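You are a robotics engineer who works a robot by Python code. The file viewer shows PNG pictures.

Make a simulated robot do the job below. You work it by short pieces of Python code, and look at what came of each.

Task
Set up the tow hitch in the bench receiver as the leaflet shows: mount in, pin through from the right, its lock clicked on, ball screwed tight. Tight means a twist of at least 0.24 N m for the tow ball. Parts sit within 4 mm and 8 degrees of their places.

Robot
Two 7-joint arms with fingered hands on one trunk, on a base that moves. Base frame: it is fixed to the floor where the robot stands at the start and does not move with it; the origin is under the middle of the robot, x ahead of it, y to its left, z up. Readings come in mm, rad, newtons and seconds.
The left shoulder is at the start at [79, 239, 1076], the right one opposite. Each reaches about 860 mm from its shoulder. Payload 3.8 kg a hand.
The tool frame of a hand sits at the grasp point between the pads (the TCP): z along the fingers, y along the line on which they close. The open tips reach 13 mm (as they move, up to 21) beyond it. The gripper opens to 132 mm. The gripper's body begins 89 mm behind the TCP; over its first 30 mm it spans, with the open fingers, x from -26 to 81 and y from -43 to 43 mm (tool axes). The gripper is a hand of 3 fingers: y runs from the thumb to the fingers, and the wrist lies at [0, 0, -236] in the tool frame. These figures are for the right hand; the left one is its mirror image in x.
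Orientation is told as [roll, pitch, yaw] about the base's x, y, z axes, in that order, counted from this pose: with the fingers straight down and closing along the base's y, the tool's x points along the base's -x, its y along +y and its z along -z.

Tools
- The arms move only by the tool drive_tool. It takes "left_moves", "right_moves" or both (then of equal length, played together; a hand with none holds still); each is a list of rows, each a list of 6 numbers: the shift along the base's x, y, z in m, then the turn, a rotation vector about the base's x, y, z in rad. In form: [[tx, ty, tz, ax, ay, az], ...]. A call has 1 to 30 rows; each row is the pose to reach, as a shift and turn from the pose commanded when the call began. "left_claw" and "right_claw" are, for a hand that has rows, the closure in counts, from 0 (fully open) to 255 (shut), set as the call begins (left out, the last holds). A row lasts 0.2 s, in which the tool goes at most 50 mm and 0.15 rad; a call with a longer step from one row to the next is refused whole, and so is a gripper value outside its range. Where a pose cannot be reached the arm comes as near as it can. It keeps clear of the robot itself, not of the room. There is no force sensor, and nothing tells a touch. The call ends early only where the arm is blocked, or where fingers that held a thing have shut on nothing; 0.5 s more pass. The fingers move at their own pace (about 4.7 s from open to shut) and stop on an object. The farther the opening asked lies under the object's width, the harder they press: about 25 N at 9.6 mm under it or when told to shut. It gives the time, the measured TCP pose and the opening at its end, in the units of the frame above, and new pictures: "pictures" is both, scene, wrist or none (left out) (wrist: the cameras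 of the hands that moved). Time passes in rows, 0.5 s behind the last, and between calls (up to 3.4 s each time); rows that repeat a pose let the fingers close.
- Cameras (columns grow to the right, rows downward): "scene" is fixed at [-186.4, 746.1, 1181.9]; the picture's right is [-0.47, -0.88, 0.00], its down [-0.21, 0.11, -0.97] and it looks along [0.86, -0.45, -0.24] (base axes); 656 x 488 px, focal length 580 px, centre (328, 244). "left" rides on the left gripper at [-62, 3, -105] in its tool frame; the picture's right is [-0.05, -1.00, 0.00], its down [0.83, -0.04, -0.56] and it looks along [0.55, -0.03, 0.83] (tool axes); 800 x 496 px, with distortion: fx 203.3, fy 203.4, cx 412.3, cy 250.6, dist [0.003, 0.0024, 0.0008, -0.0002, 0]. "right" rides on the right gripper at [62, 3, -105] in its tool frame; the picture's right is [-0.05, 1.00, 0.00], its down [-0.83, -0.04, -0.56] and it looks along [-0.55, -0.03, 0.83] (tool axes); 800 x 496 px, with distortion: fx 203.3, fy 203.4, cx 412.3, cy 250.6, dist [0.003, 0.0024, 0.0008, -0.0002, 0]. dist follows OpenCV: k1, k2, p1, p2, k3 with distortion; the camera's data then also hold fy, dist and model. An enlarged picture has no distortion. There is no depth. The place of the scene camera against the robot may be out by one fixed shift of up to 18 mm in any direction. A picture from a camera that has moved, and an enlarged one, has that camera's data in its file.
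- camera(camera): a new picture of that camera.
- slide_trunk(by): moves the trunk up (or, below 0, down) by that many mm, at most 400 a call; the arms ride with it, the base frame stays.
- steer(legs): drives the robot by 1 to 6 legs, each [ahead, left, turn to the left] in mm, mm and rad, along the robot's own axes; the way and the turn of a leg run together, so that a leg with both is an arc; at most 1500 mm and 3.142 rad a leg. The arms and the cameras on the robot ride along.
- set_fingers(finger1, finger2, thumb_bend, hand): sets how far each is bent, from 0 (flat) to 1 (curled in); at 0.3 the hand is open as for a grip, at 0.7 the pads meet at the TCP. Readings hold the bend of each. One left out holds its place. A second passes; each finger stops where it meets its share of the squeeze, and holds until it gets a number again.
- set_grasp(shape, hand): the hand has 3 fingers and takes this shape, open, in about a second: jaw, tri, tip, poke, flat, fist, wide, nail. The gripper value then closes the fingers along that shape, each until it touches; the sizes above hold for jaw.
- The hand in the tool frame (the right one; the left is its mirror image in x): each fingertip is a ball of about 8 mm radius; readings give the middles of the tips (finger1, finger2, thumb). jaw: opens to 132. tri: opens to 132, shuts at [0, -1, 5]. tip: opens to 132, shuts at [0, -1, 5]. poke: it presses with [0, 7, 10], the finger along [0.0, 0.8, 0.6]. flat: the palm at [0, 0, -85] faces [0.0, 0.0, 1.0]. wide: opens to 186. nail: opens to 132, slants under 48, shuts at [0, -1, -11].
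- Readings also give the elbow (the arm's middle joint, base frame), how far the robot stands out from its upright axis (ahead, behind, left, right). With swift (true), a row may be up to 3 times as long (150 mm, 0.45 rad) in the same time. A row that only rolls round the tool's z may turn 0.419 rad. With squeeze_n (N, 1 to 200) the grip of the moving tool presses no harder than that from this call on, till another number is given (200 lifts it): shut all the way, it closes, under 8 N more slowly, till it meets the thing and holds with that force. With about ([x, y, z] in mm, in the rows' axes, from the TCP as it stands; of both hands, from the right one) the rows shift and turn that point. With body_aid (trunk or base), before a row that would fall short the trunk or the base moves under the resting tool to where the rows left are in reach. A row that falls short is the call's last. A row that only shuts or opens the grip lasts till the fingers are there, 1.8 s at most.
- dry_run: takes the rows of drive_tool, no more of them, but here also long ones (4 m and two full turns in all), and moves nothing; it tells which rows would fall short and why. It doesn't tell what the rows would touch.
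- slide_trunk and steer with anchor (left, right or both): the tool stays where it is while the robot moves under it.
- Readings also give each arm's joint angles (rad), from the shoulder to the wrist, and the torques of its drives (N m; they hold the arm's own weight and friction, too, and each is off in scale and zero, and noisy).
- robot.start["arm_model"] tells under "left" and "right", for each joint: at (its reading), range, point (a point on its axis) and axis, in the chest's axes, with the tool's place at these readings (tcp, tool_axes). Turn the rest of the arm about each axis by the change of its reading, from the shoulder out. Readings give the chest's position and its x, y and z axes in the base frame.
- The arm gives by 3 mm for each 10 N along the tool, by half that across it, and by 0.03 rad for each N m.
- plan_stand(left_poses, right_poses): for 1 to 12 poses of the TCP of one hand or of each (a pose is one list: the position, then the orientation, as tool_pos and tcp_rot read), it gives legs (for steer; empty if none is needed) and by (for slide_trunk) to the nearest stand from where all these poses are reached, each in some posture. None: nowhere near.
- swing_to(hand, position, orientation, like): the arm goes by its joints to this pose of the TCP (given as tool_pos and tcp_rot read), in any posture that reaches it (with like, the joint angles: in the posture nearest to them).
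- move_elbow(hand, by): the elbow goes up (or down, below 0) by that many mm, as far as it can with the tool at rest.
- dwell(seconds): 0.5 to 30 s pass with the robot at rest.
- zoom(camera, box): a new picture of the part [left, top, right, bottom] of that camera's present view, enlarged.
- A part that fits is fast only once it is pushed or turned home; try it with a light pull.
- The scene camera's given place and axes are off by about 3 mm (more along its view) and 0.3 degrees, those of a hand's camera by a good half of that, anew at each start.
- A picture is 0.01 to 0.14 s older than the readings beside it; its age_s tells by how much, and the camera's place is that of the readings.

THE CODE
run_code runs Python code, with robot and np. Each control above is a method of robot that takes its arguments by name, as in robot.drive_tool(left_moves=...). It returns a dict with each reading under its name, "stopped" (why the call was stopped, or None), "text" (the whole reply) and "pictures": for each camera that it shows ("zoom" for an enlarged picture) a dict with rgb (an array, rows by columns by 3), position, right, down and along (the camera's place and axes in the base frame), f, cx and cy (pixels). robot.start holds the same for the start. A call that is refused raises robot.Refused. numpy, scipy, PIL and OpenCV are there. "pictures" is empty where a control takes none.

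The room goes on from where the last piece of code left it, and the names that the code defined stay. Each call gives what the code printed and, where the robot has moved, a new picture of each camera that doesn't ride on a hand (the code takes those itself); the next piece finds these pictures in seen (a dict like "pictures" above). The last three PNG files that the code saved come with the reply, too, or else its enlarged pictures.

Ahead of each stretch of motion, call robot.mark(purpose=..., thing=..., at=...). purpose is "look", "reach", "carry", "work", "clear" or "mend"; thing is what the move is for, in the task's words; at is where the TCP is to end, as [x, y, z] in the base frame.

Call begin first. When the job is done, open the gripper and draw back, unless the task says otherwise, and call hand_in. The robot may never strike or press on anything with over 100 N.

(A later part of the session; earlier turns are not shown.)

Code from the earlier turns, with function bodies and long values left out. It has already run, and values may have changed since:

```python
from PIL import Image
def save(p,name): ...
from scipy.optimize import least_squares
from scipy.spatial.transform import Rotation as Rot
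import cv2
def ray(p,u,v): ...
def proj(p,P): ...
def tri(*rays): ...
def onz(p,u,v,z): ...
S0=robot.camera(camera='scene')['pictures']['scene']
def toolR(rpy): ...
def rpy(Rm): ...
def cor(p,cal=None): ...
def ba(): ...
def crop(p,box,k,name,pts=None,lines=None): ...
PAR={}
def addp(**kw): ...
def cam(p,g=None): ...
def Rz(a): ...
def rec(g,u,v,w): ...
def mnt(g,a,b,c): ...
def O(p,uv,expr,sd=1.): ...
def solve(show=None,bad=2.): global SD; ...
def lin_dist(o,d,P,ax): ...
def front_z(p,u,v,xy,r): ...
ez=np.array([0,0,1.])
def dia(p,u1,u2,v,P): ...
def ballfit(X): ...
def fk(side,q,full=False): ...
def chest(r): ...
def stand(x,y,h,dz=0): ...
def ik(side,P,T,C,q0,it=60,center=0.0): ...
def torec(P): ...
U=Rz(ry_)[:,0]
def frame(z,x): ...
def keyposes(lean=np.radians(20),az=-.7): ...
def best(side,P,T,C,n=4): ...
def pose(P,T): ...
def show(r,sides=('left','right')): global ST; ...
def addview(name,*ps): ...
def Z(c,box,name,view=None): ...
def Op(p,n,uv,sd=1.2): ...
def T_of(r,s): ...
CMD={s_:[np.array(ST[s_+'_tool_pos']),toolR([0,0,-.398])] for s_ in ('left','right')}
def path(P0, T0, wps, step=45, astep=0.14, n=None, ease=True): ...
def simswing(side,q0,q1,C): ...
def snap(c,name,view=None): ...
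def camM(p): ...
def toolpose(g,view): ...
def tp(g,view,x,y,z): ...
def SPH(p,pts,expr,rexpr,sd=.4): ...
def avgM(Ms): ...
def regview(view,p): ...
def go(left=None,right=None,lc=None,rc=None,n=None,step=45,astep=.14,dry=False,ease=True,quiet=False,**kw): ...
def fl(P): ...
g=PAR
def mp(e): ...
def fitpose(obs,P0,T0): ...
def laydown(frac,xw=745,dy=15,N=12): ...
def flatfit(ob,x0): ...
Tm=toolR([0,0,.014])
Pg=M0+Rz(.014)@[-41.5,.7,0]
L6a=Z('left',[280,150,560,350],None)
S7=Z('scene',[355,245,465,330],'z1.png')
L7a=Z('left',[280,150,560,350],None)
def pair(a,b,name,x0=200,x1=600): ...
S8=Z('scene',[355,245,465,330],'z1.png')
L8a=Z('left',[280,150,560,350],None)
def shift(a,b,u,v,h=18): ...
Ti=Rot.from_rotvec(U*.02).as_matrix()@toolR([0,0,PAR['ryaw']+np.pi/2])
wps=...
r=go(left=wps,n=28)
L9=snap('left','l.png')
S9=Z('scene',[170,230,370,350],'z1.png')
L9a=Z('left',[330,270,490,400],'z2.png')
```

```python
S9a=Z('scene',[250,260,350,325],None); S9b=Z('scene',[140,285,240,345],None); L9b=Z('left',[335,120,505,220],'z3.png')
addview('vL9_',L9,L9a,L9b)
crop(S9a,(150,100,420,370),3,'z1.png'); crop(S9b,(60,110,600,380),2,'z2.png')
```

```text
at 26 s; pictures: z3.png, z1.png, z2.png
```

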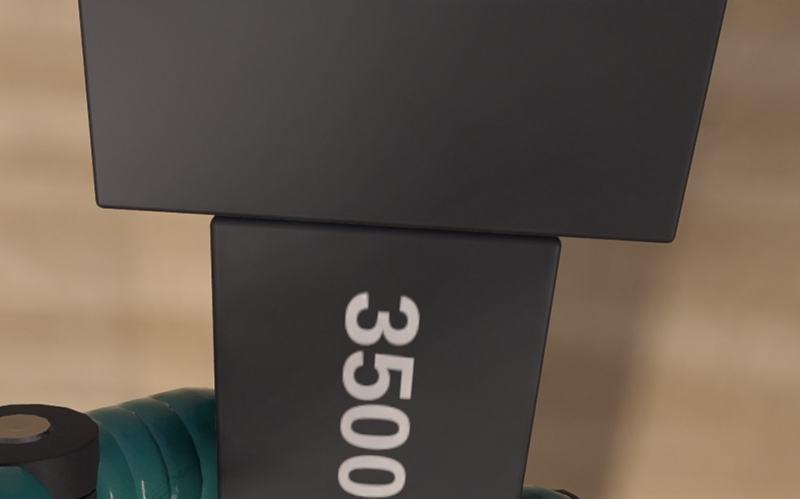

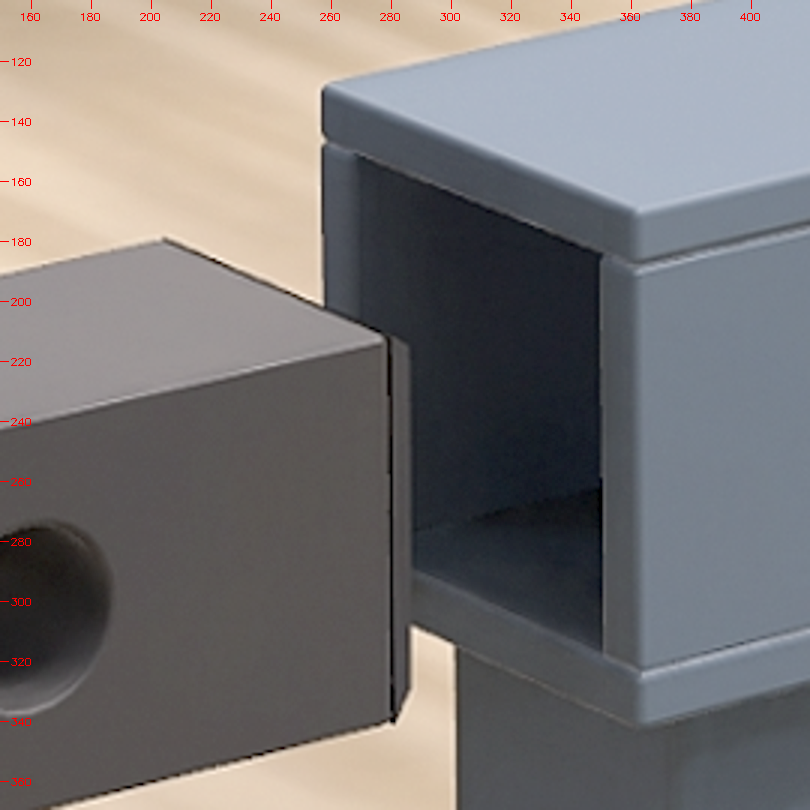

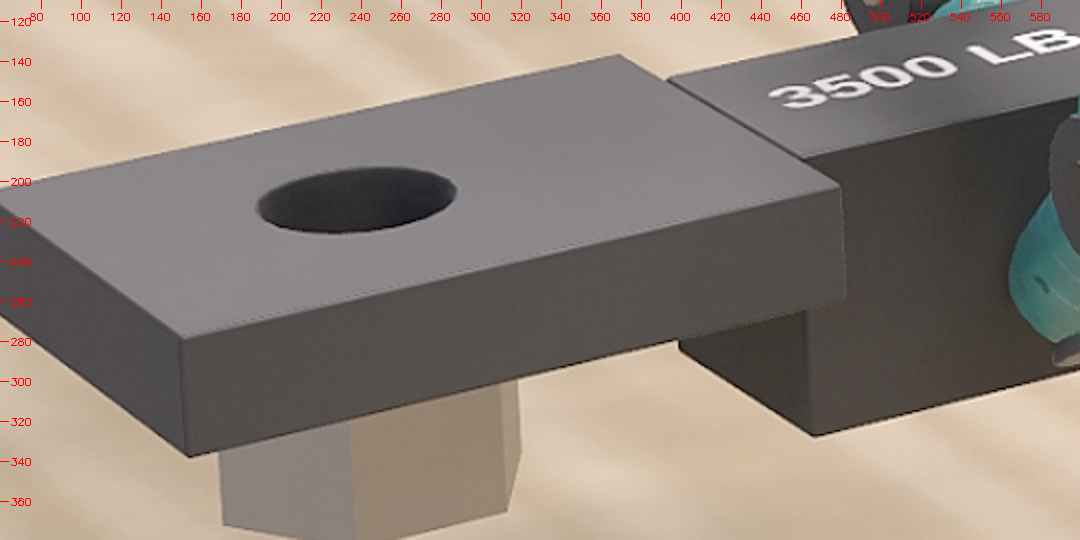

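```python
addp(h9u=0.,h9v=158.,h9w=0.,h9a=(0.,1),h9b=(0.,1),h9c=(0.,1))
def held(g,n,a,b,c):
    q=Rot.from_rotvec([g[n+'a'],g[n+'b'],g[n+'c']]).apply([-b,a,c])
    return rec(g,g[n+'u']+q[0],g[n+'v']+q[1],g[n+'w']+q[2])
for p,uv,e,sd in [(S9a,(205,178.3),'-mL+mcl,-mS/2,mS/2',1),(S9a,(279.3,212.7),'-mL+mcl,mS/2,mS/2',1),(S9a,(281,340),'-mL+mcl,mS/2,-mS/2',1),
 (S9b,(150.5,278.5),'mPL,mPW/2,mS/2',1),(S9b,(154,338.5),'mPL,mPW/2,mS/2-mPT',1),(S9b,(369,135.5),'0,-mPW/2,mS/2',1),(S9b,(480.5,201.5),'0,mPW/2,mS/2',1),(S9b,(466,328),'0,mS/2,-mS/2',1),(S9b,(238,209),'mh,0,mS/2',1),
 (L9a,(303,312),'-mL+mcl,mS/2,mS/2',1),(L9a,(458.5,317.5),'-mL+mcl,-mS/2,mS/2',1),(L9b,(96,207.5),'0,mPW/2,mS/2',2),(L9b,(675.5,243),'0,-mPW/2,mS/2',2),(L9b,(209.5,214.5),'0,mS/2,mS/2',2),(L9b,(562.5,236),'0,-mS/2,mS/2',2)]:
    O(p,uv,f"held(g,'h9',{e})",sd)
for uv,e in [((206.5,91.5),'k1u,k1v,kw'),((562,105.5),'k3u,k3v,kw'),((232,299.5),'k2u,k2v,kw'),((518.5,309),'k4u,k4v,kw'),((271.5,397.5),'-rW/2,0,rH/2'),((476,403.5),'rW/2,0,rH/2')]: O(L9a,uv,f'rec(g,{e})',1)
solve(show=['left','scene','z','r','m','h9','vL9'])
g=PAR
print('tip',torec(held(g,'h9',-g['mL'],0,0)),'grip',torec(held(g,'h9',-41.5,0,0)))
```

```text
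cost 50.648200814630336 n 285
left0=0.3765±0.35, left1=1.719±0.4, left2=1.915±0.41, left3=-0.003179±0.0015, left4=-0.0006611±0.0015, left5=-0.0003289±0.0014, right0=-2.171±0.83, right1=0.7072±0.87, right2=0.9713±0.78, right3=0.0002823±0.0018, right4=-0.002789±0.0018, right5=-0.0004798±0.0018, scene0=8.097±1.2, scene1=-2.731±0.7, scene2=3.398±1.3, scene3=0.0004281±0.00069, scene4=0.001753±0.0013, scene5=-0.001344±0.00082, zt=820.8±0.53, zb=832±0.58, rx=597.6±0.44, ry=374.3±0.37, ryaw=0.1873±0.002, rz=895.7±0.46, rW=42.6±0.15, rH=42.34±0.14, rt=4.571±0.097, rL=91.64±0.19, rdh=54.64±0.17, rD=15.81±0.32, mx=715.1±0.58, my=109.5±0.48, myaw=-0.0736±0.0014, mS=31.52±0.096, mL=140.9±0.31, mPL=71.72±0.17, mPW=51.73±0.15, mPT=12.6±0.16, mh=42.01±0.22, mdh=36.25±0.41, mc=1.918±0.1, mcl=2.75±0.23, vL9_0=0.4665±0.42, vL9_1=0.2447±0.42, vL9_2=0.1977±0.38, vL9_3=-0.001352±0.0015, vL9_4=0.000501±0.0016, vL9_5=-0.0006722±0.0016, h9u=1.869±0.39, h9v=157.4±0.31, h9w=-1.864±0.21, h9a=0.003272±0.0014, h9b=-0.004811±0.004, h9c=-0.009167±0.0023
tip [ 0.578 16.431 -2.328] grip [  1.489 115.853  -2.001]
at 26 s; pictures: none, as the robot has not moved
```

```python
ry_=g['ryaw']; U=Rz(ry_)[:,0]; V=Rz(ry_)[:,1]; RR=Rz(ry_)
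P,T=CMD['left']
T=Rot.from_rotvec(RR@[-.003,.004,.009]).as_matrix()@T
P=P+RR@[-1.5,0,2.1]
Pal=P.copy(); Tal=T.copy()
robot.mark(purpose='work',thing='mount',at=fl(P-V*91))
r=go(left=[(P-V*8,T),(P-V*14,T),(P-V*26,T)],n=6)
S10=Z('scene',[230,255,360,335],'z1.png'); L10a=Z('left',[330,270,490,400],'z2.png'); L10b=Z('left',[335,120,505,220],None)
print(shift(L9b,L10b,96,207),shift(L9b,L10b,675,243))
```

```text
t 27.9 stopped None base [0.7, 61.5, -0.401] chest [35.9, 45.9, 1081.4]
left [581.0, 463.7, 900.6] [0.002, -0.02, 1.762] rec [ 0.4 90.9  4.9] w 24.3 [[-12.0, 20.3, 5.8], [11.7, 21.4, 4.6], [1.0, -22.3, 4.7]]
   q [2.08, 2.08, -1.787, 1.637, -1.339, 1.447, 0.541] tau [7.55, 0.2, 10.22, -2.16, -0.02, 0.12, -0.02] elbow [289.2, 533.9, 1172.8]
[0.466 2.928] [2.241 4.194]
at 28 s; pictures: scene, z1.png, z2.png
```

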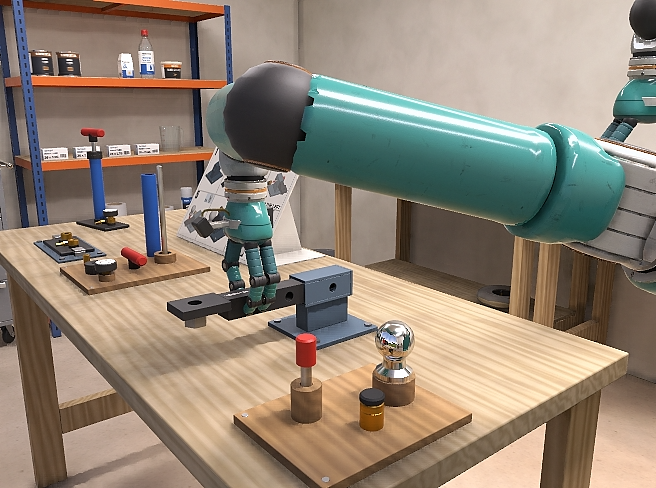

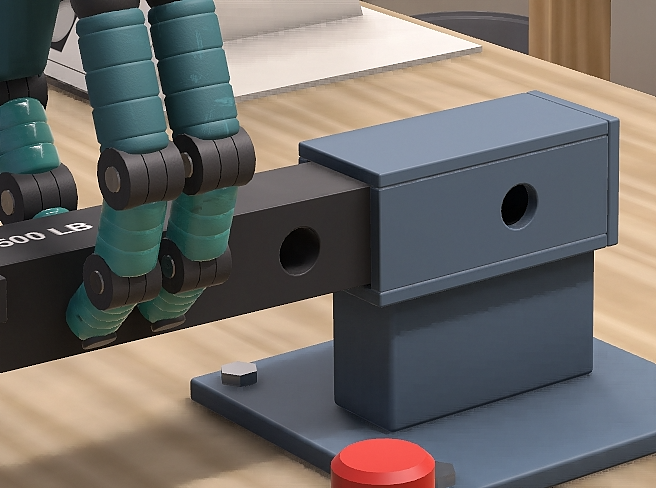

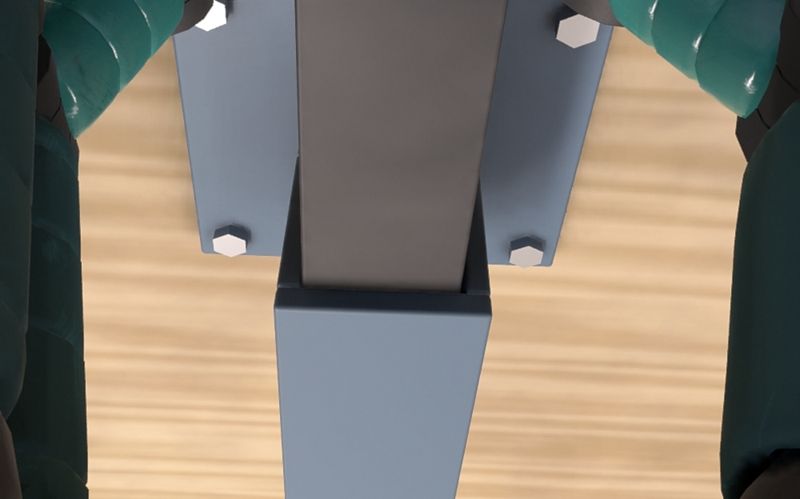

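```python
r=go(left=[(Pal-V*92+U*.2-ez*.4,Tal)],n=8)
S11=Z('scene',[230,255,360,335],'z1.png'); L11=snap('left','l.png'); L11b=Z('left',[335,120,505,220],None)
print(shift(L9b,L11b,96,207),shift(L9b,L11b,675,243))
```

```text
t 29.9 stopped None base [0.7, 61.5, -0.401] chest [36.1, 45.8, 1081.4]
left [592.8, 399.5, 899.0] [0.008, -0.016, 1.763] rec [ 0.  25.6  3.3] w 24.1 [[-12.0, 20.3, 5.8], [11.7, 21.4, 4.6], [1.0, -22.3, 4.7]]
   q [2.065, 1.976, -1.742, 1.698, -1.326, 1.438, 0.709] tau [10.24, 1.17, 10.71, -2.02, 0.07, -0.09, -0.03] elbow [323.8, 515.8, 1172.4]
[0.114 3.849] [2.732 6.852]
at 30 s; pictures: scene, z1.png, l.png
```

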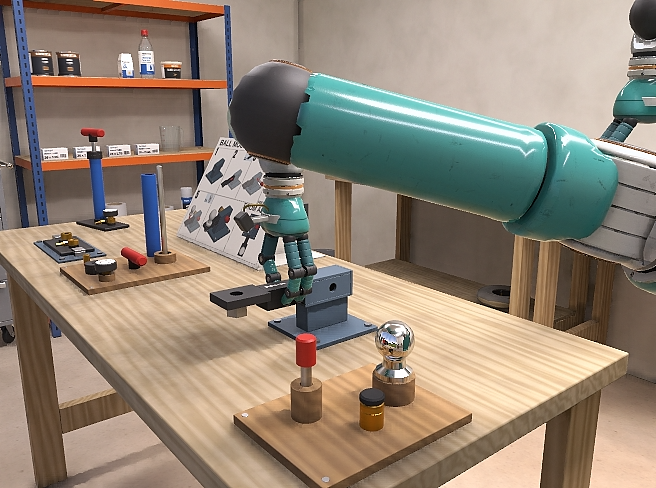

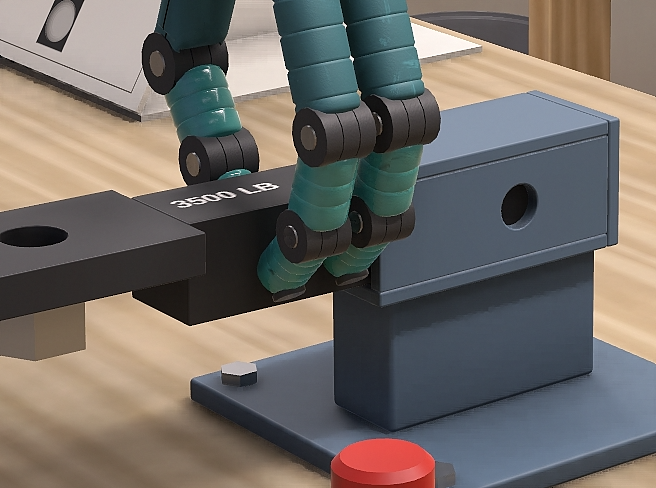

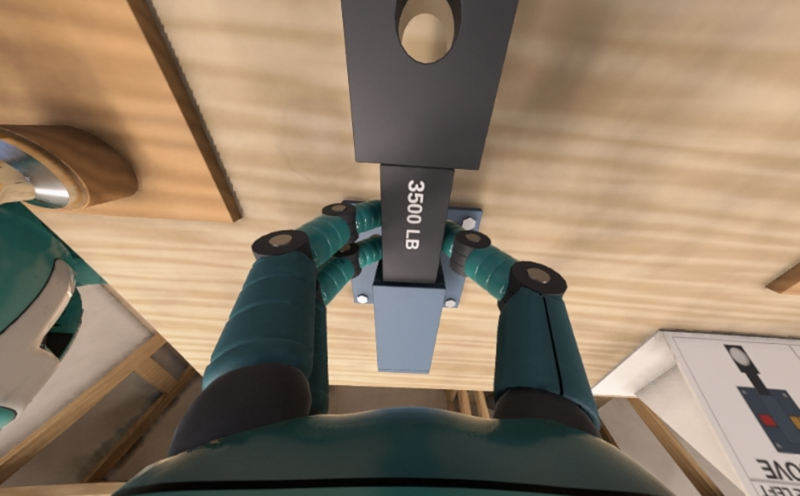

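```python
P,T=CMD['left']
robot.mark(purpose='work',thing='mount',at=fl(P-V*2))
r=go(left=[(P,T)],lc=182,n=1)
r=go(left=[(P+V*18-ez*.5,T)],n=3)
r=go(left=[(P+V*18-ez*.5,T)],lc=255,n=1)
La=Z('left',[335,120,505,220],None)
r=go(left=[(P+V*10+ez*.8,T),(P-V*2.5+ez*.8,T)],n=5)
S12=Z('scene',[230,255,360,335],'z1.png'); L12=snap('left','l.png'); Lb=Z('left',[335,120,505,220],None)
S12h=Z('scene',[300,265,360,310],None); crop(S12h,(200,120,500,360),3,'z2.png')
```

```text
t 31.7 stopped None base [0.7, 61.5, -0.401] chest [35.4, 44.7, 1082.2]
left [592.6, 397.9, 898.5] [0.008, -0.014, 1.764] rec [-0.5 24.1  2.8] w 36.8 [[-12.2, 26.7, 6.8], [11.7, 27.6, 5.2], [0.1, -27.8, 4.2]]
   q [2.059, 1.974, -1.74, 1.696, -1.325, 1.436, 0.707] tau [5.34, -0.07, 5.89, -0.8, -0.02, -0.05, -0.05] elbow [324.5, 515.4, 1173.0]
t 32.7 stopped None base [0.7, 61.5, -0.401] chest [35.3, 44.8, 1082.2]
left [587.7, 415.5, 898.2] [0.007, -0.014, 1.763] rec [-2.  42.3  2.5] w 36.8 [[-12.2, 26.7, 6.8], [11.7, 27.6, 5.2], [0.1, -27.8, 4.2]]
   q [2.047, 2.007, -1.74, 1.686, -1.325, 1.435, 0.66] tau [4.6, 0.5, 5.93, -1.06, 0.05, 0.09, -0.03] elbow [314.8, 520.6, 1173.9]
t 34.0 stopped None base [0.7, 61.5, -0.401] chest [35.8, 44.8, 1082.2]
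left [589.1, 416.5, 898.7] [0.007, -0.014, 1.763] rec [-0.4 43.   3. ] w 26.4 [[-12.0, 19.9, 4.7], [12.0, 19.6, 5.5], [0.3, -22.5, 4.2]]
   q [2.046, 2.005, -1.74, 1.684, -1.325, 1.433, 0.661] tau [4.79, -0.08, 5.73, -0.58, 0.42, 0.54, -0.08] elbow [314.7, 520.5, 1170.0]
t 35.3 stopped None base [0.7, 61.7, -0.399] chest [36.4, 46.4, 1082.1]
left [590.6, 400.8, 898.4] [0.01, -0.023, 1.769] rec [-1.9 27.3  2.7] w 26.3 [[-12.0, 19.9, 4.7], [12.0, 19.6, 5.5], [0.3, -22.5, 4.2]]
   q [2.044, 1.974, -1.724, 1.698, -1.328, 1.442, 0.714] tau [7.77, -3.64, 8.51, 1.26, 1.87, -1.2, -0.03] elbow [325.4, 515.2, 1172.9]
at 35 s; pictures: scene, z1.png, l.png, z2.png
```

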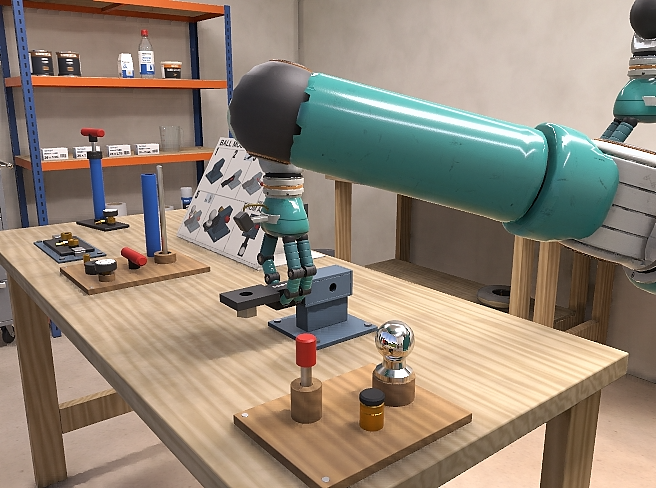

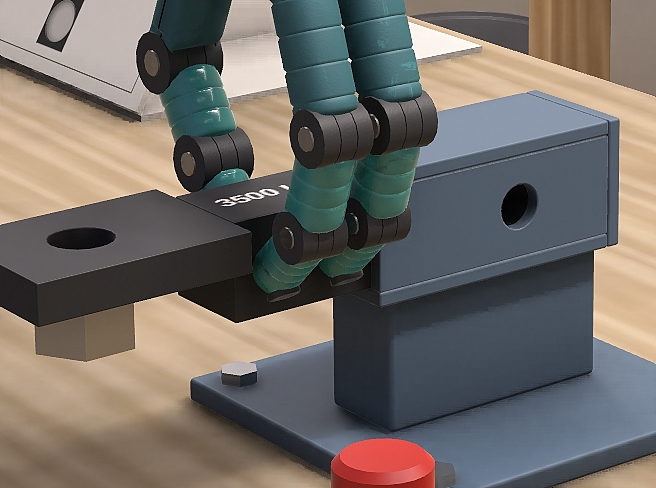

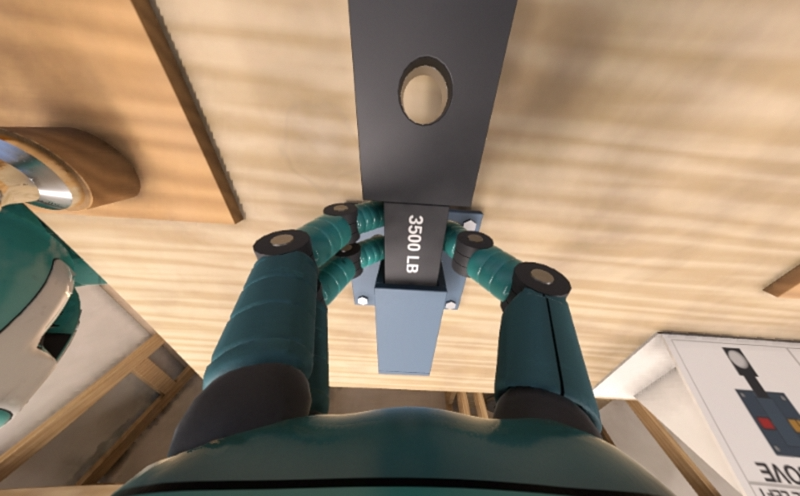

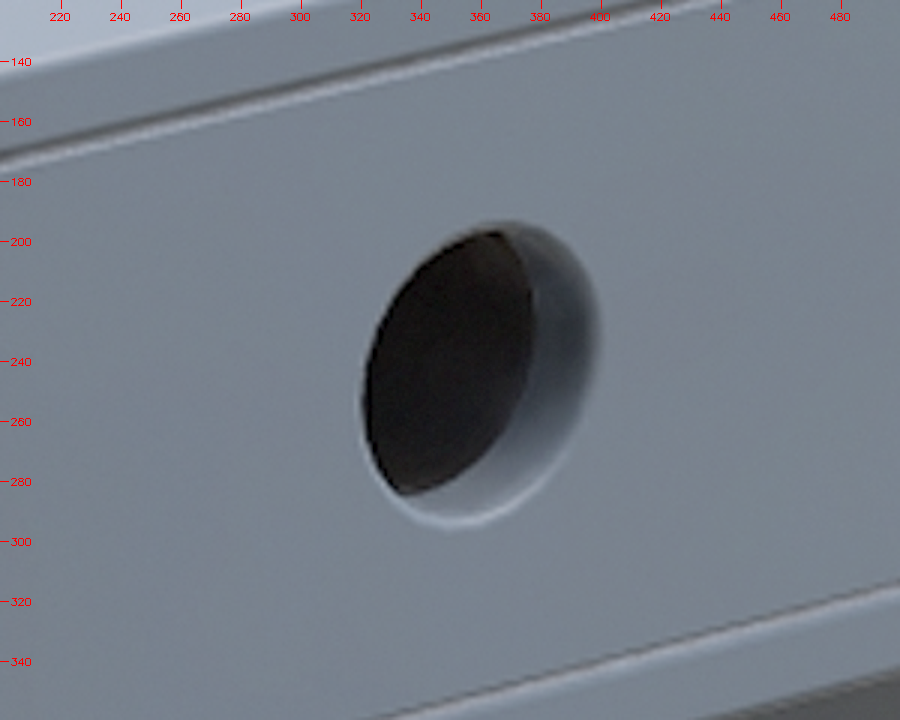

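```python
L12a=Z('left',[335,190,505,320],'z1.png','vL12_'); addview('vL12_',L12)
ob=[(S12,(81,238.5),'mh,0,mS/2',1),(S12,(252,231.5),'0,mPW/2,mS/2',1),(S12,(160,189.5),'0,-mPW/2,mS/2',1),(S12,(37,283),'mPL,mPW/2,mS/2',1),(S12,(236,322),'0,mS/2,-mS/2',1)]
def f(X): return np.concatenate([(proj(cam(p),rec(g,*(np.array([0,X[0],X[1]])+Rz(np.pi/2)@mp(e))))[0]-uv) for p,uv,e,sd in ob])
s_=least_squares(f,[50,0]); print(s_.x,s_.fun, 'wanted',g['mL']-g['mdh']-g['rdh'],g['mL']-g['rL'])
```

```text
[49.331 -1.26 ] [ 1.161 -0.721  0.914 -0.185 -2.578 -0.746  0.701 -0.096 -0.346  1.761] wanted 50.03536080009194 49.28872576648179
at 35 s; pictures: z1.png
```

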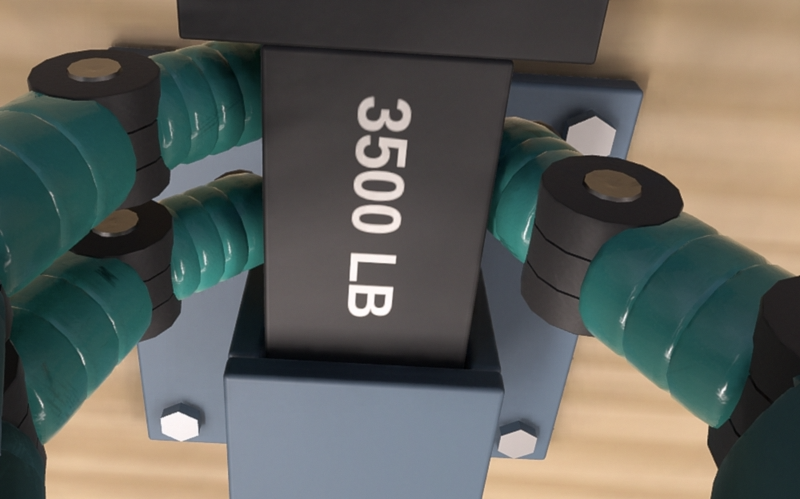

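```python
Pl=np.array([g['lockx'],g['locky'],g['lockz']]); Pp=np.array([g['pinx'],g['piny'],g['pinz']]); print(Pl,Pp)
for tilt in (0,.17,.26):
    Tl=toolR([0,tilt,1.57]); Gl=np.array([Pl[0],Pl[1],857.])-Tl@[0,1.5,4.5]
    wps=[(rec(g,0,30,60),CMD['left'][1]),(rec(g,-120,70,95),toolR([0,tilt/2,1.65])),(Gl+[0,0,105],Tl),(Gl,Tl)]
    go(left=wps,dry=True)
    q=ST['left_joint angles']
    for P,T in wps:
        q,e,m,el=ik('left',P,T,chest(ST),q,60,.05); print('   ',q,round(e,4),el)
```

```text
[303.17  421.259 871.382] [355.682 476.008 929.681]
17 left hand would fall short: row 10, 11, 12, 13, 14, 15, 16, 17 (row 10: joint 2 at its end (1 is at the shoulder); short by 45.0 mm and 0.017 rad; the last pose is in reach with the trunk moved by 50.0 mm; with body_aid the robot looks for a place from which the rows are in reach)
left fingertips at the last pose, as now bent (base frame): [[284.0, 434.0, 857.0], [284.0, 410.0, 857.0], [327.0, 422.0, 858.0]]
    [ 2.03   1.99  -1.544  1.658 -1.311  1.609  0.698] 0.0 [ 319.428  518.244 1176.981]
    [ 1.911  2.374 -1.323  2.055 -1.183  1.659  0.627] 0.0 [ 200.1    551.077 1189.722]
    [ 2.43   2.566 -1.449  2.513 -1.171  2.007  0.653] 0.3179 [ 157.089  566.959 1106.494]
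    [ 1.342  2.566 -1.613  2.513 -1.344  0.85   0.435] 0.2267 [ 159.031  516.777 1261.074]
17 left hand would fall short: row 9, 10, 11, 12, 13, 14, 15, 16, 17 (row 9: joint 2 at its end (1 is at the shoulder); short by 13.0 mm and 0.017 rad; another posture of the arm reaches the last pose; with body_aid the robot looks for a place from which the rows are in reach)
left fingertips at the last pose, as now bent (base frame): [[284.0, 434.0, 855.0], [284.0, 410.0, 859.0], [327.0, 422.0, 858.0]]
    [ 2.03   1.99  -1.544  1.658 -1.311  1.609  0.698] 0.0 [ 319.428  518.244 1176.981]
    [ 1.936  2.404 -1.361  2.022 -1.13   1.625  0.567] 0.0 [ 190.852  553.08  1185.954]
    [ 2.444  2.566 -1.479  2.455 -1.108  1.98   0.541] 0.4279 [ 158.615  567.07  1103.586]
    [ 1.102  2.566 -1.64   2.513 -0.835  0.677 -0.144] 0.4103 [ 179.161  496.826 1286.642]
17 left hand would fall short: row 9, 10, 11, 12, 13, 14, 15, 16, 17 (row 9: joint 2 at its end (1 is at the shoulder); short by 20.0 mm and 0.017 rad; another posture of the arm reaches the last pose; with body_aid the robot looks for a place from which the rows are in reach)
left fingertips at the last pose, as now bent (base frame): [[284.0, 434.0, 854.0], [284.0, 410.0, 860.0], [327.0, 422.0, 858.0]]
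    [ 2.03   1.99  -1.544  1.658 -1.311  1.609  0.698] 0.0 [ 319.428  518.244 1176.981]
    [ 1.946  2.418 -1.381  2.004 -1.1    1.608  0.535] 0.0 [ 186.357  553.946 1184.066]
    [ 2.396  2.566 -1.495  2.408 -1.063  1.922  0.463] 0.4717 [ 155.597  566.78  1110.149]
    [ 1.016  2.566 -1.67   2.459 -0.574  0.667 -0.428] 0.3941 [ 187.415  489.608 1293.964]
at 35 s; pictures: scene
```

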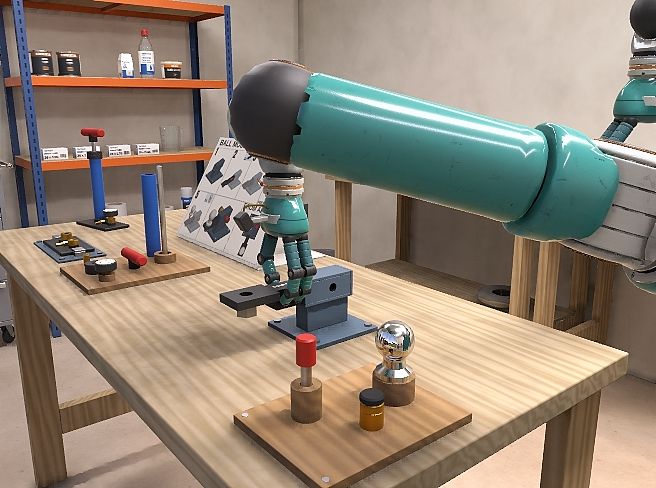

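```python
P,T=CMD['left']
Ppark=np.array([516,202,1035.])
robot.mark(purpose='clear',thing='mount',at=fl(Ppark))
r=go(left=[(P+V*4,T)],lc=172,n=1)
r=go(left=[(P+V*8+ez*50,T),(P-V*25-U*15+ez*105,T),(Ppark,toolR([0,0,1.76]))],n=9)
S13=Z('scene',[205,255,360,345],'z1.png')
addview('vL13_'); L13=Z('left',[290,0,560,170],'z2.png','vL13_'); R13=Z('right',[640,150,800,250],'z3.png','vR13_')
```

```text
t 36.0 stopped None base [0.7, 61.4, -0.401] chest [36.6, 44.9, 1081.8]
left [592.7, 399.2, 900.0] [0.009, -0.017, 1.763] rec [-0.1 25.4  4.3] w 30.0 [[-11.9, 23.4, 6.0], [11.6, 23.3, 5.4], [0.2, -24.3, 3.8]]
   q [2.042, 1.976, -1.721, 1.698, -1.325, 1.438, 0.707] tau [6.12, -0.07, 5.84, -0.74, 0.13, -0.03, -0.03] elbow [324.8, 515.5, 1174.7]
t 38.4 stopped None base [0.7, 61.5, -0.401] chest [36.6, 45.1, 1081.8]
left [516.0, 203.4, 1036.3] [0.0, -0.007, 1.763] rec [-112.  -152.7  140.6] w 41.7 [[-11.9, 30.2, 6.2], [12.1, 29.0, 4.9], [0.4, -31.5, 3.6]]
   q [2.391, 1.719, -1.532, 1.97, -1.138, 1.752, 1.367] tau [7.86, -2.06, 5.35, -1.78, 0.1, -0.07, -0.11] elbow [379.5, 461.6, 1207.3]
at 38 s; pictures: scene, z1.png, z2.png, z3.png
```

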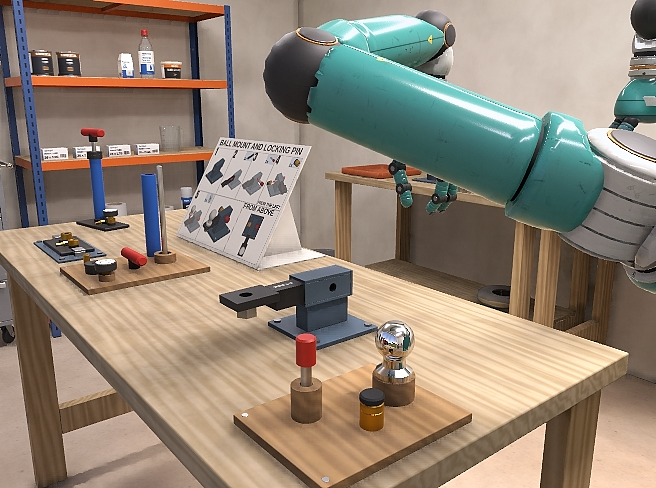

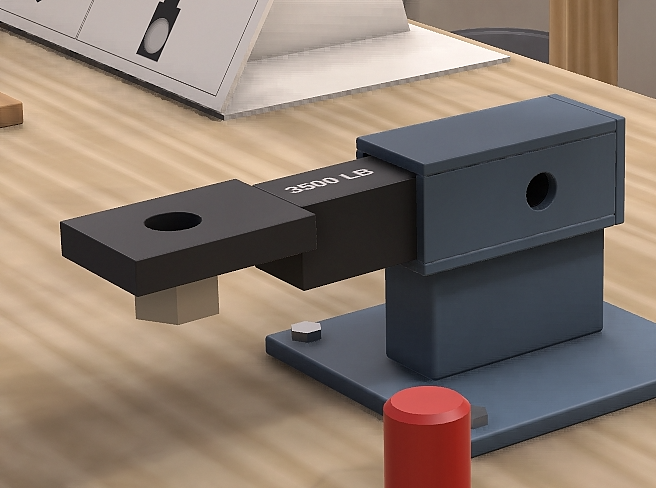

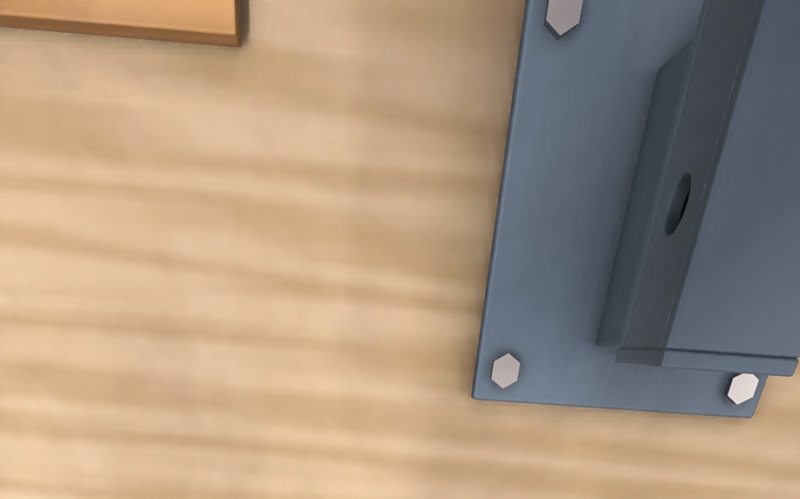

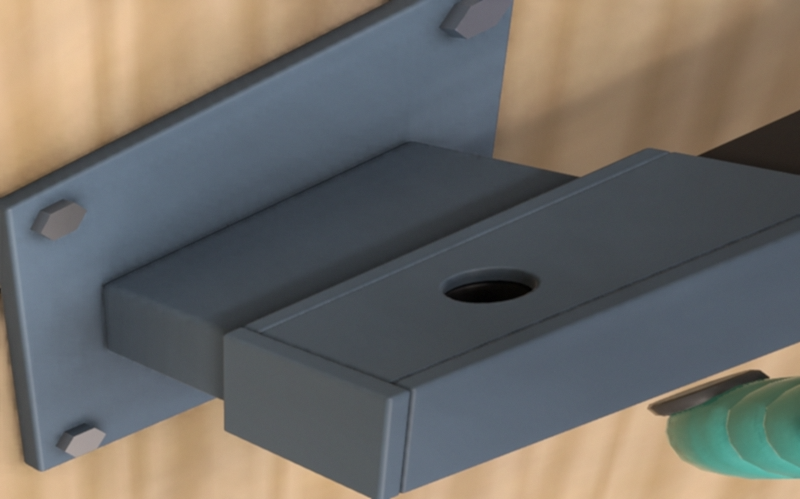

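```python
O(S9,(342,283),"held(g,'h9',-mL+mdh,mS/2,0)",.7)
addp(hsu=(0.,1),hsv=49.3,hsw=-1.,hsa=(0.,.03),hsb=(0.,.01),hsc=(0.,.015))
for uv,e in [((172,221),'mh,0,mS/2'),((60,222),'mPL,-mPW/2,mS/2'),((134.5,261),'mPL,mPW/2,mS/2'),((316.5,213),'0,mPW/2,mS/2'),((237.5,178.5),'0,-mPW/2,mS/2'),((303,290.5),'0,mS/2,-mS/2'),((136,297),'mPL,mPW/2,mS/2-mPT')]: O(S13,uv,f"held(g,'hs',{e})",.8)
for uv,e in [((505.5,370.5),'k2u,k2v,kw'),((743.5,387),'k4u,k4v,kw'),((678.5,204.5),'-rW/2,-rdh,0')]: O(L13,uv,f'rec(g,{e})',1.2)
Op(L13,'bFR',(235.5,35.5),2)
solve(show=['left','r','mdh','mL','hs']); g=PAR
print('mount hole',torec(held(g,'hs',-g['mL']+g['mdh'],0,0)),'ball hole',torec(held(g,'hs',g['mh'],0,g['mS']/2)))
for b,t in (((165,262),(159,166)),((153,256),(148,175)),((99,228),(93,129))):
    B=onz(cam(S0),*b,832); o,d=ray(cam(S0),*t); print(torec(B),(o+d*np.linalg.norm((B-o)[:2])/np.linalg.norm(d[:2]))[2])
ry_=g['ryaw']; U=Rz(ry_)[:,0]; V=Rz(ry_)[:,1]; RR=Rz(ry_)
def leg(a,b):
    th=b[2]-a[2]; d=Rz(-a[2])[:2,:2]@(np.array(b[:2])-a[:2]); k=1 if abs(th)<1e-6 else (th/2)/np.sin(th/2)
    v=Rz(-th/2)[:2,:2]@d*k; return [float(v[0]),float(v[1]),float(th)]
W=[np.array(ST['robot x, y, heading'])]+[np.array([*rec(g,u,v,0)[:2],h+ry_]) for u,v,h in ((-665,320,-.75),(-440,570,-1.25),(-135,515,-np.pi/2))]
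legs=[leg(W[i],W[i+1]) for i in range(3)]; print(W,legs)
body={'Lhand':ST['left_tool_pos'],'Lelb':ST['left_elbow'],'Rhand':[350,-64,1066]}
body={k:Rz(-W[0][2])@(np.array(v)-[W[0][0],W[0][1],0]) for k,v in body.items()}
body.update(kL=np.array([140,165,0]),kR=np.array([140,-165,0]),c=np.zeros(3))
for i,l in enumerate(legs):
    for s in (.25,.5,.75,1):
        th=l[2]*s; xy=W[i][:2]+Rz(W[i][2]+th/2)[:2,:2]@np.array(l[:2])*s*np.sinc(th/2/np.pi)
        print(i,s,{k:torec(Rz(W[i][2]+th)@v+[*xy,0])[:2].round().tolist() for k,v in body.items()})
```

```text
cost 55.26455838479317 n 309
left0=0.383±0.35, left1=1.696±0.38, left2=1.809±0.4, left3=-0.002629±0.0013, left4=-0.0007224±0.0014, left5=-0.0006975±0.0013, right0=-2.217±0.82, right1=0.8171±0.87, right2=1.216±0.76, right3=8.709e-05±0.0017, right4=-0.002646±0.0018, right5=-0.0005762±0.0018, rx=597.8±0.4, ry=374.3±0.36, ryaw=0.1876±0.0019, rz=895.7±0.45, rW=42.61±0.15, rH=42.35±0.14, rt=4.567±0.097, rL=91.67±0.19, rdh=54.68±0.16, rD=15.81±0.32, mL=141±0.3, mdh=36.23±0.33, hsu=-0.06642±0.93, hsv=49.62±0.62, hsw=-1.623±0.42, hsa=-0.02269±0.0036, hsb=0.005166±0.0047, hsc=-0.009613±0.0044
mount hole [ -1.067 -55.095   0.756] ball hole [ 0.419 92.075 13.178]
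[506.427   1.954 -63.684] 1047.1804162339965
[573.225   2.44  -63.684] 1021.216740828861
[964.475   0.857 -63.684] 1108.7275768065026
[array([ 0.7  , 61.5  , -0.401]), array([-115.188,  564.666,   -0.562]), array([ 59.231, 852.248,  -1.062]), array([369.137, 855.105,  -1.383])] [[-336.1695078884308, 392.652039816981, -0.16136990126797124], [-89.73151404813177, 327.8105866073372, -0.5], [103.44895671859598, 293.5579673608513, -0.32079632679489656]]
0 0.25 {'Lhand': [-124.0, -46.0], 'Lelb': [-198.0, 237.0], 'Rhand': [-346.0, -269.0], 'kL': [-448.0, -16.0], 'kR': [-642.0, -283.0], 'c': [-658.0, -67.0]}
0 0.5 {'Lhand': [-131.0, 62.0], 'Lelb': [-194.0, 347.0], 'Rhand': [-362.0, -152.0], 'kL': [-453.0, 104.0], 'kR': [-658.0, -155.0], 'c': [-665.0, 62.0]}
0 0.75 {'Lhand': [-134.0, 169.0], 'Lelb': [-185.0, 457.0], 'Rhand': [-373.0, -35.0], 'kL': [-454.0, 225.0], 'kR': [-669.0, -26.0], 'c': [-668.0, 191.0]}
0 1 {'Lhand': [-132.0, 277.0], 'Lelb': [-172.0, 566.0], 'Rhand': [-380.0, 83.0], 'kL': [-450.0, 345.0], 'kR': [-675.0, 104.0], 'c': [-665.0, 320.0]}
1 0.25 {'Lhand': [-98.0, 284.0], 'Lelb': [-101.0, 576.0], 'Rhand': [-367.0, 121.0], 'kL': [-405.0, 391.0], 'kR': [-658.0, 179.0], 'c': [-621.0, 393.0]}
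1 0.5 {'Lhand': [-63.0, 286.0], 'Lelb': [-30.0, 576.0], 'Rhand': [-350.0, 159.0], 'kL': [-354.0, 430.0], 'kR': [-631.0, 252.0], 'c': [-568.0, 459.0]}
1 0.75 {'Lhand': [-28.0, 284.0], 'Lelb': [41.0, 567.0], 'Rhand': [-329.0, 193.0], 'kL': [-298.0, 463.0], 'kR': [-596.0, 321.0], 'c': [-508.0, 519.0]}
1 1 {'Lhand': [7.0, 277.0], 'Lelb': [111.0, 550.0], 'Rhand': [-303.0, 225.0], 'kL': [-239.0, 489.0], 'kR': [-552.0, 385.0], 'c': [-440.0, 570.0]}
2 0.25 {'Lhand': [60.0, 238.0], 'Lelb': [185.0, 501.0], 'Rhand': [-254.0, 211.0], 'kL': [-169.0, 469.0], 'kR': [-489.0, 390.0], 'c': [-362.0, 565.0]}
2 0.5 {'Lhand': [109.0, 194.0], 'Lelb': [255.0, 447.0], 'Rhand': [-206.0, 192.0], 'kL': [-100.0, 443.0], 'kR': [-426.0, 390.0], 'c': [-285.0, 555.0]}
2 0.75 {'Lhand': [155.0, 147.0], 'Lelb': [321.0, 387.0], 'Rhand': [-159.0, 170.0], 'kL': [-34.0, 412.0], 'kR': [-363.0, 385.0], 'c': [-209.0, 538.0]}
2 1 {'Lhand': [197.0, 96.0], 'Lelb': [381.0, 322.0], 'Rhand': [-114.0, 144.0], 'kL': [30.0, 375.0], 'kR': [-300.0, 375.0], 'c': [-135.0, 515.0]}
at 38 s; pictures: none, as the robot has not moved
```

```python
robot.mark(purpose='reach',thing='pin',at=fl(Pp-[0,0,10]))
r=robot.steer(legs=legs); show(r)
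R14=snap('right','r.png','vR14_'); L14=snap('left','l.png','vL14_')
```

```text
t 48.3 stopped None base [368.6, 852.0, -1.375] chest [374.3, 814.2, 1082.8]
left [773.2, 500.9, 1035.3] [0.001, -0.005, 0.779] rec [195.9  91.6 139.6] w 41.7 [[-11.9, 30.2, 6.2], [12.1, 29.0, 4.9], [0.4, -31.5, 3.6]]
   q [2.391, 1.719, -1.532, 1.969, -1.138, 1.751, 1.363] tau [7.96, -2.37, 5.03, -1.28, -0.02, 0.05, 0.01] elbow [914.5, 758.3, 1210.0]
right [457.3, 492.8, 1065.4] [0.001, -0.002, -1.381] rec [-116.   142.6  169.7] w 131.9 [[11.8, 74.5, 4.5], [-11.9, 73.8, 4.6], [0.2, -74.8, 3.5]]
   q [2.164, 0.595, -0.845, 1.787, 1.89, -2.002, 0.215] tau [14.16, 5.44, 6.39, -0.32, 0.04, -0.15, -0.14] elbow [198.8, 411.6, 1170.2]
at 48 s; pictures: scene, r.png, l.png
```

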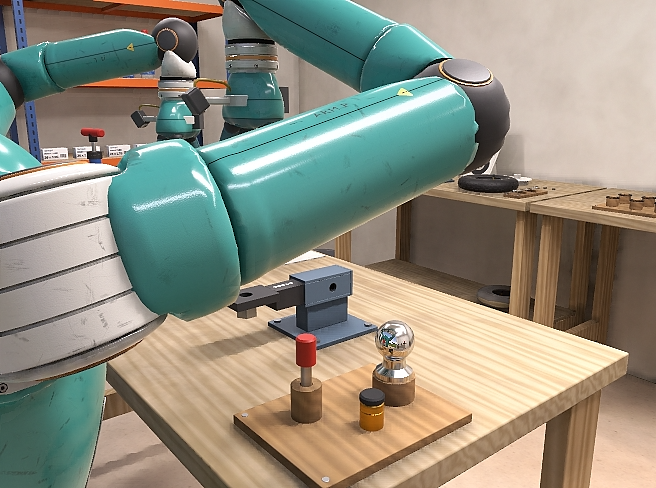

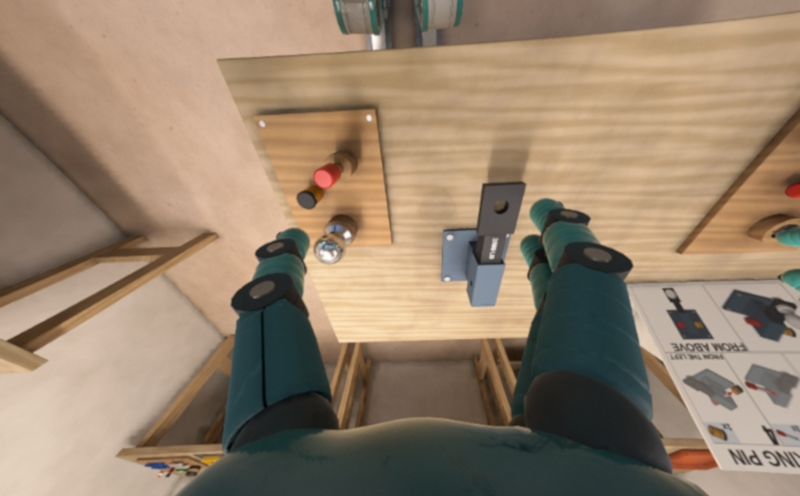

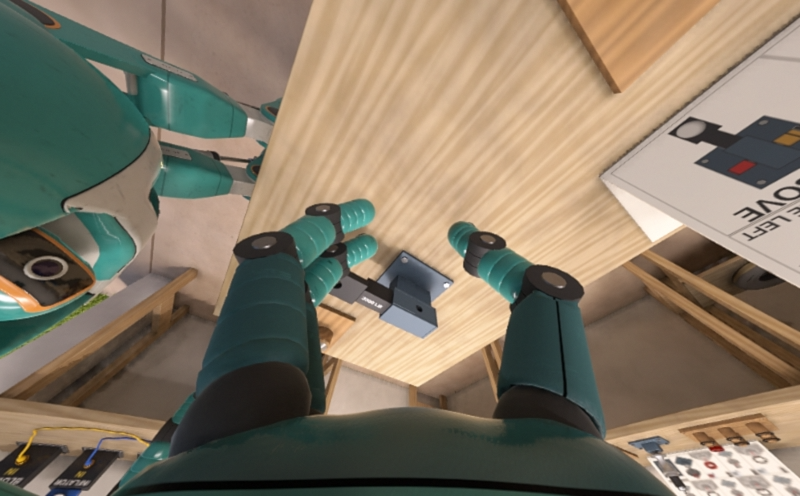

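```python
def overlay(p,P,name,col=(0,255,0)):
    a=p['rgb'].copy()
    for u,v in proj(cam(p),P):
        if abs(u)<3000 and abs(v)<3000: cv2.circle(a,(int(u*8),int(v*8)),12,col,1,cv2.LINE_AA,3)
    Image.fromarray(a).save(name)
def known():
    g=PAR; P=[rec(g,g[f'k{i}u'],g[f'k{i}v'],g['kw']) for i in (1,2,3,4)]+[rec(g,s*g['rW']/2,v,g['rH']/2) for s in (1,-1) for v in (0,-g['rL']-g['rt'])]+[rec(g,s*g['rW']/2,-g['rdh'],0) for s in (1,-1)]
    P+=[[g[n+'x'],g[n+'y'],g[n+'z']] for n in ('s1','s2','pin','lock')]+[held(g,'hs',g['mh'],0,g['mS']/2)]
    return np.array(P)
R14a=Z('right',[240,95,410,270],None,'vR14_'); R14b=Z('right',[420,175,550,312],None,'vR14_'); L14a=Z('left',[320,240,470,345],None,'vL14_')
for p,n in ((R14a,'z1.png'),(R14b,'z2.png'),(L14a,'z3.png')): overlay(p,known(),n); print(proj(cam(p),known()).round(1).tolist())
```

```text
[[757.6, 402.9], [749.9, 522.4], [918.0, 396.4], [889.0, 517.4], [917.4, 479.3], [886.2, 598.9], [838.9, 482.4], [819.1, 601.1], [886.5, 527.8], [818.4, 530.3], [529.3, 61.3], [225.8, 79.0], [400.3, 235.9], [348.5, 298.6], [906.6, 315.6]]
[[275.0, 223.4], [265.0, 376.0], [479.8, 215.2], [442.8, 369.7], [479.0, 321.0], [439.1, 473.6], [378.8, 324.9], [353.5, 476.5], [439.5, 382.9], [352.6, 386.1], [-16.6, -212.9], [-404.1, -190.2], [-181.3, 10.1], [-247.5, 90.2], [465.2, 111.9]]
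[[307.6, 247.0], [497.8, 343.0], [448.2, 92.5], [647.9, 212.2], [392.5, 305.5], [608.8, 412.8], [325.9, 371.1], [536.9, 467.5], [518.6, 322.1], [451.9, 380.7], [-232.4, 211.4], [-314.8, 389.5], [-267.9, 517.0], [-125.1, 490.3], [120.7, 204.0]]
at 48 s; pictures: z1.png, z2.png, z3.png
```

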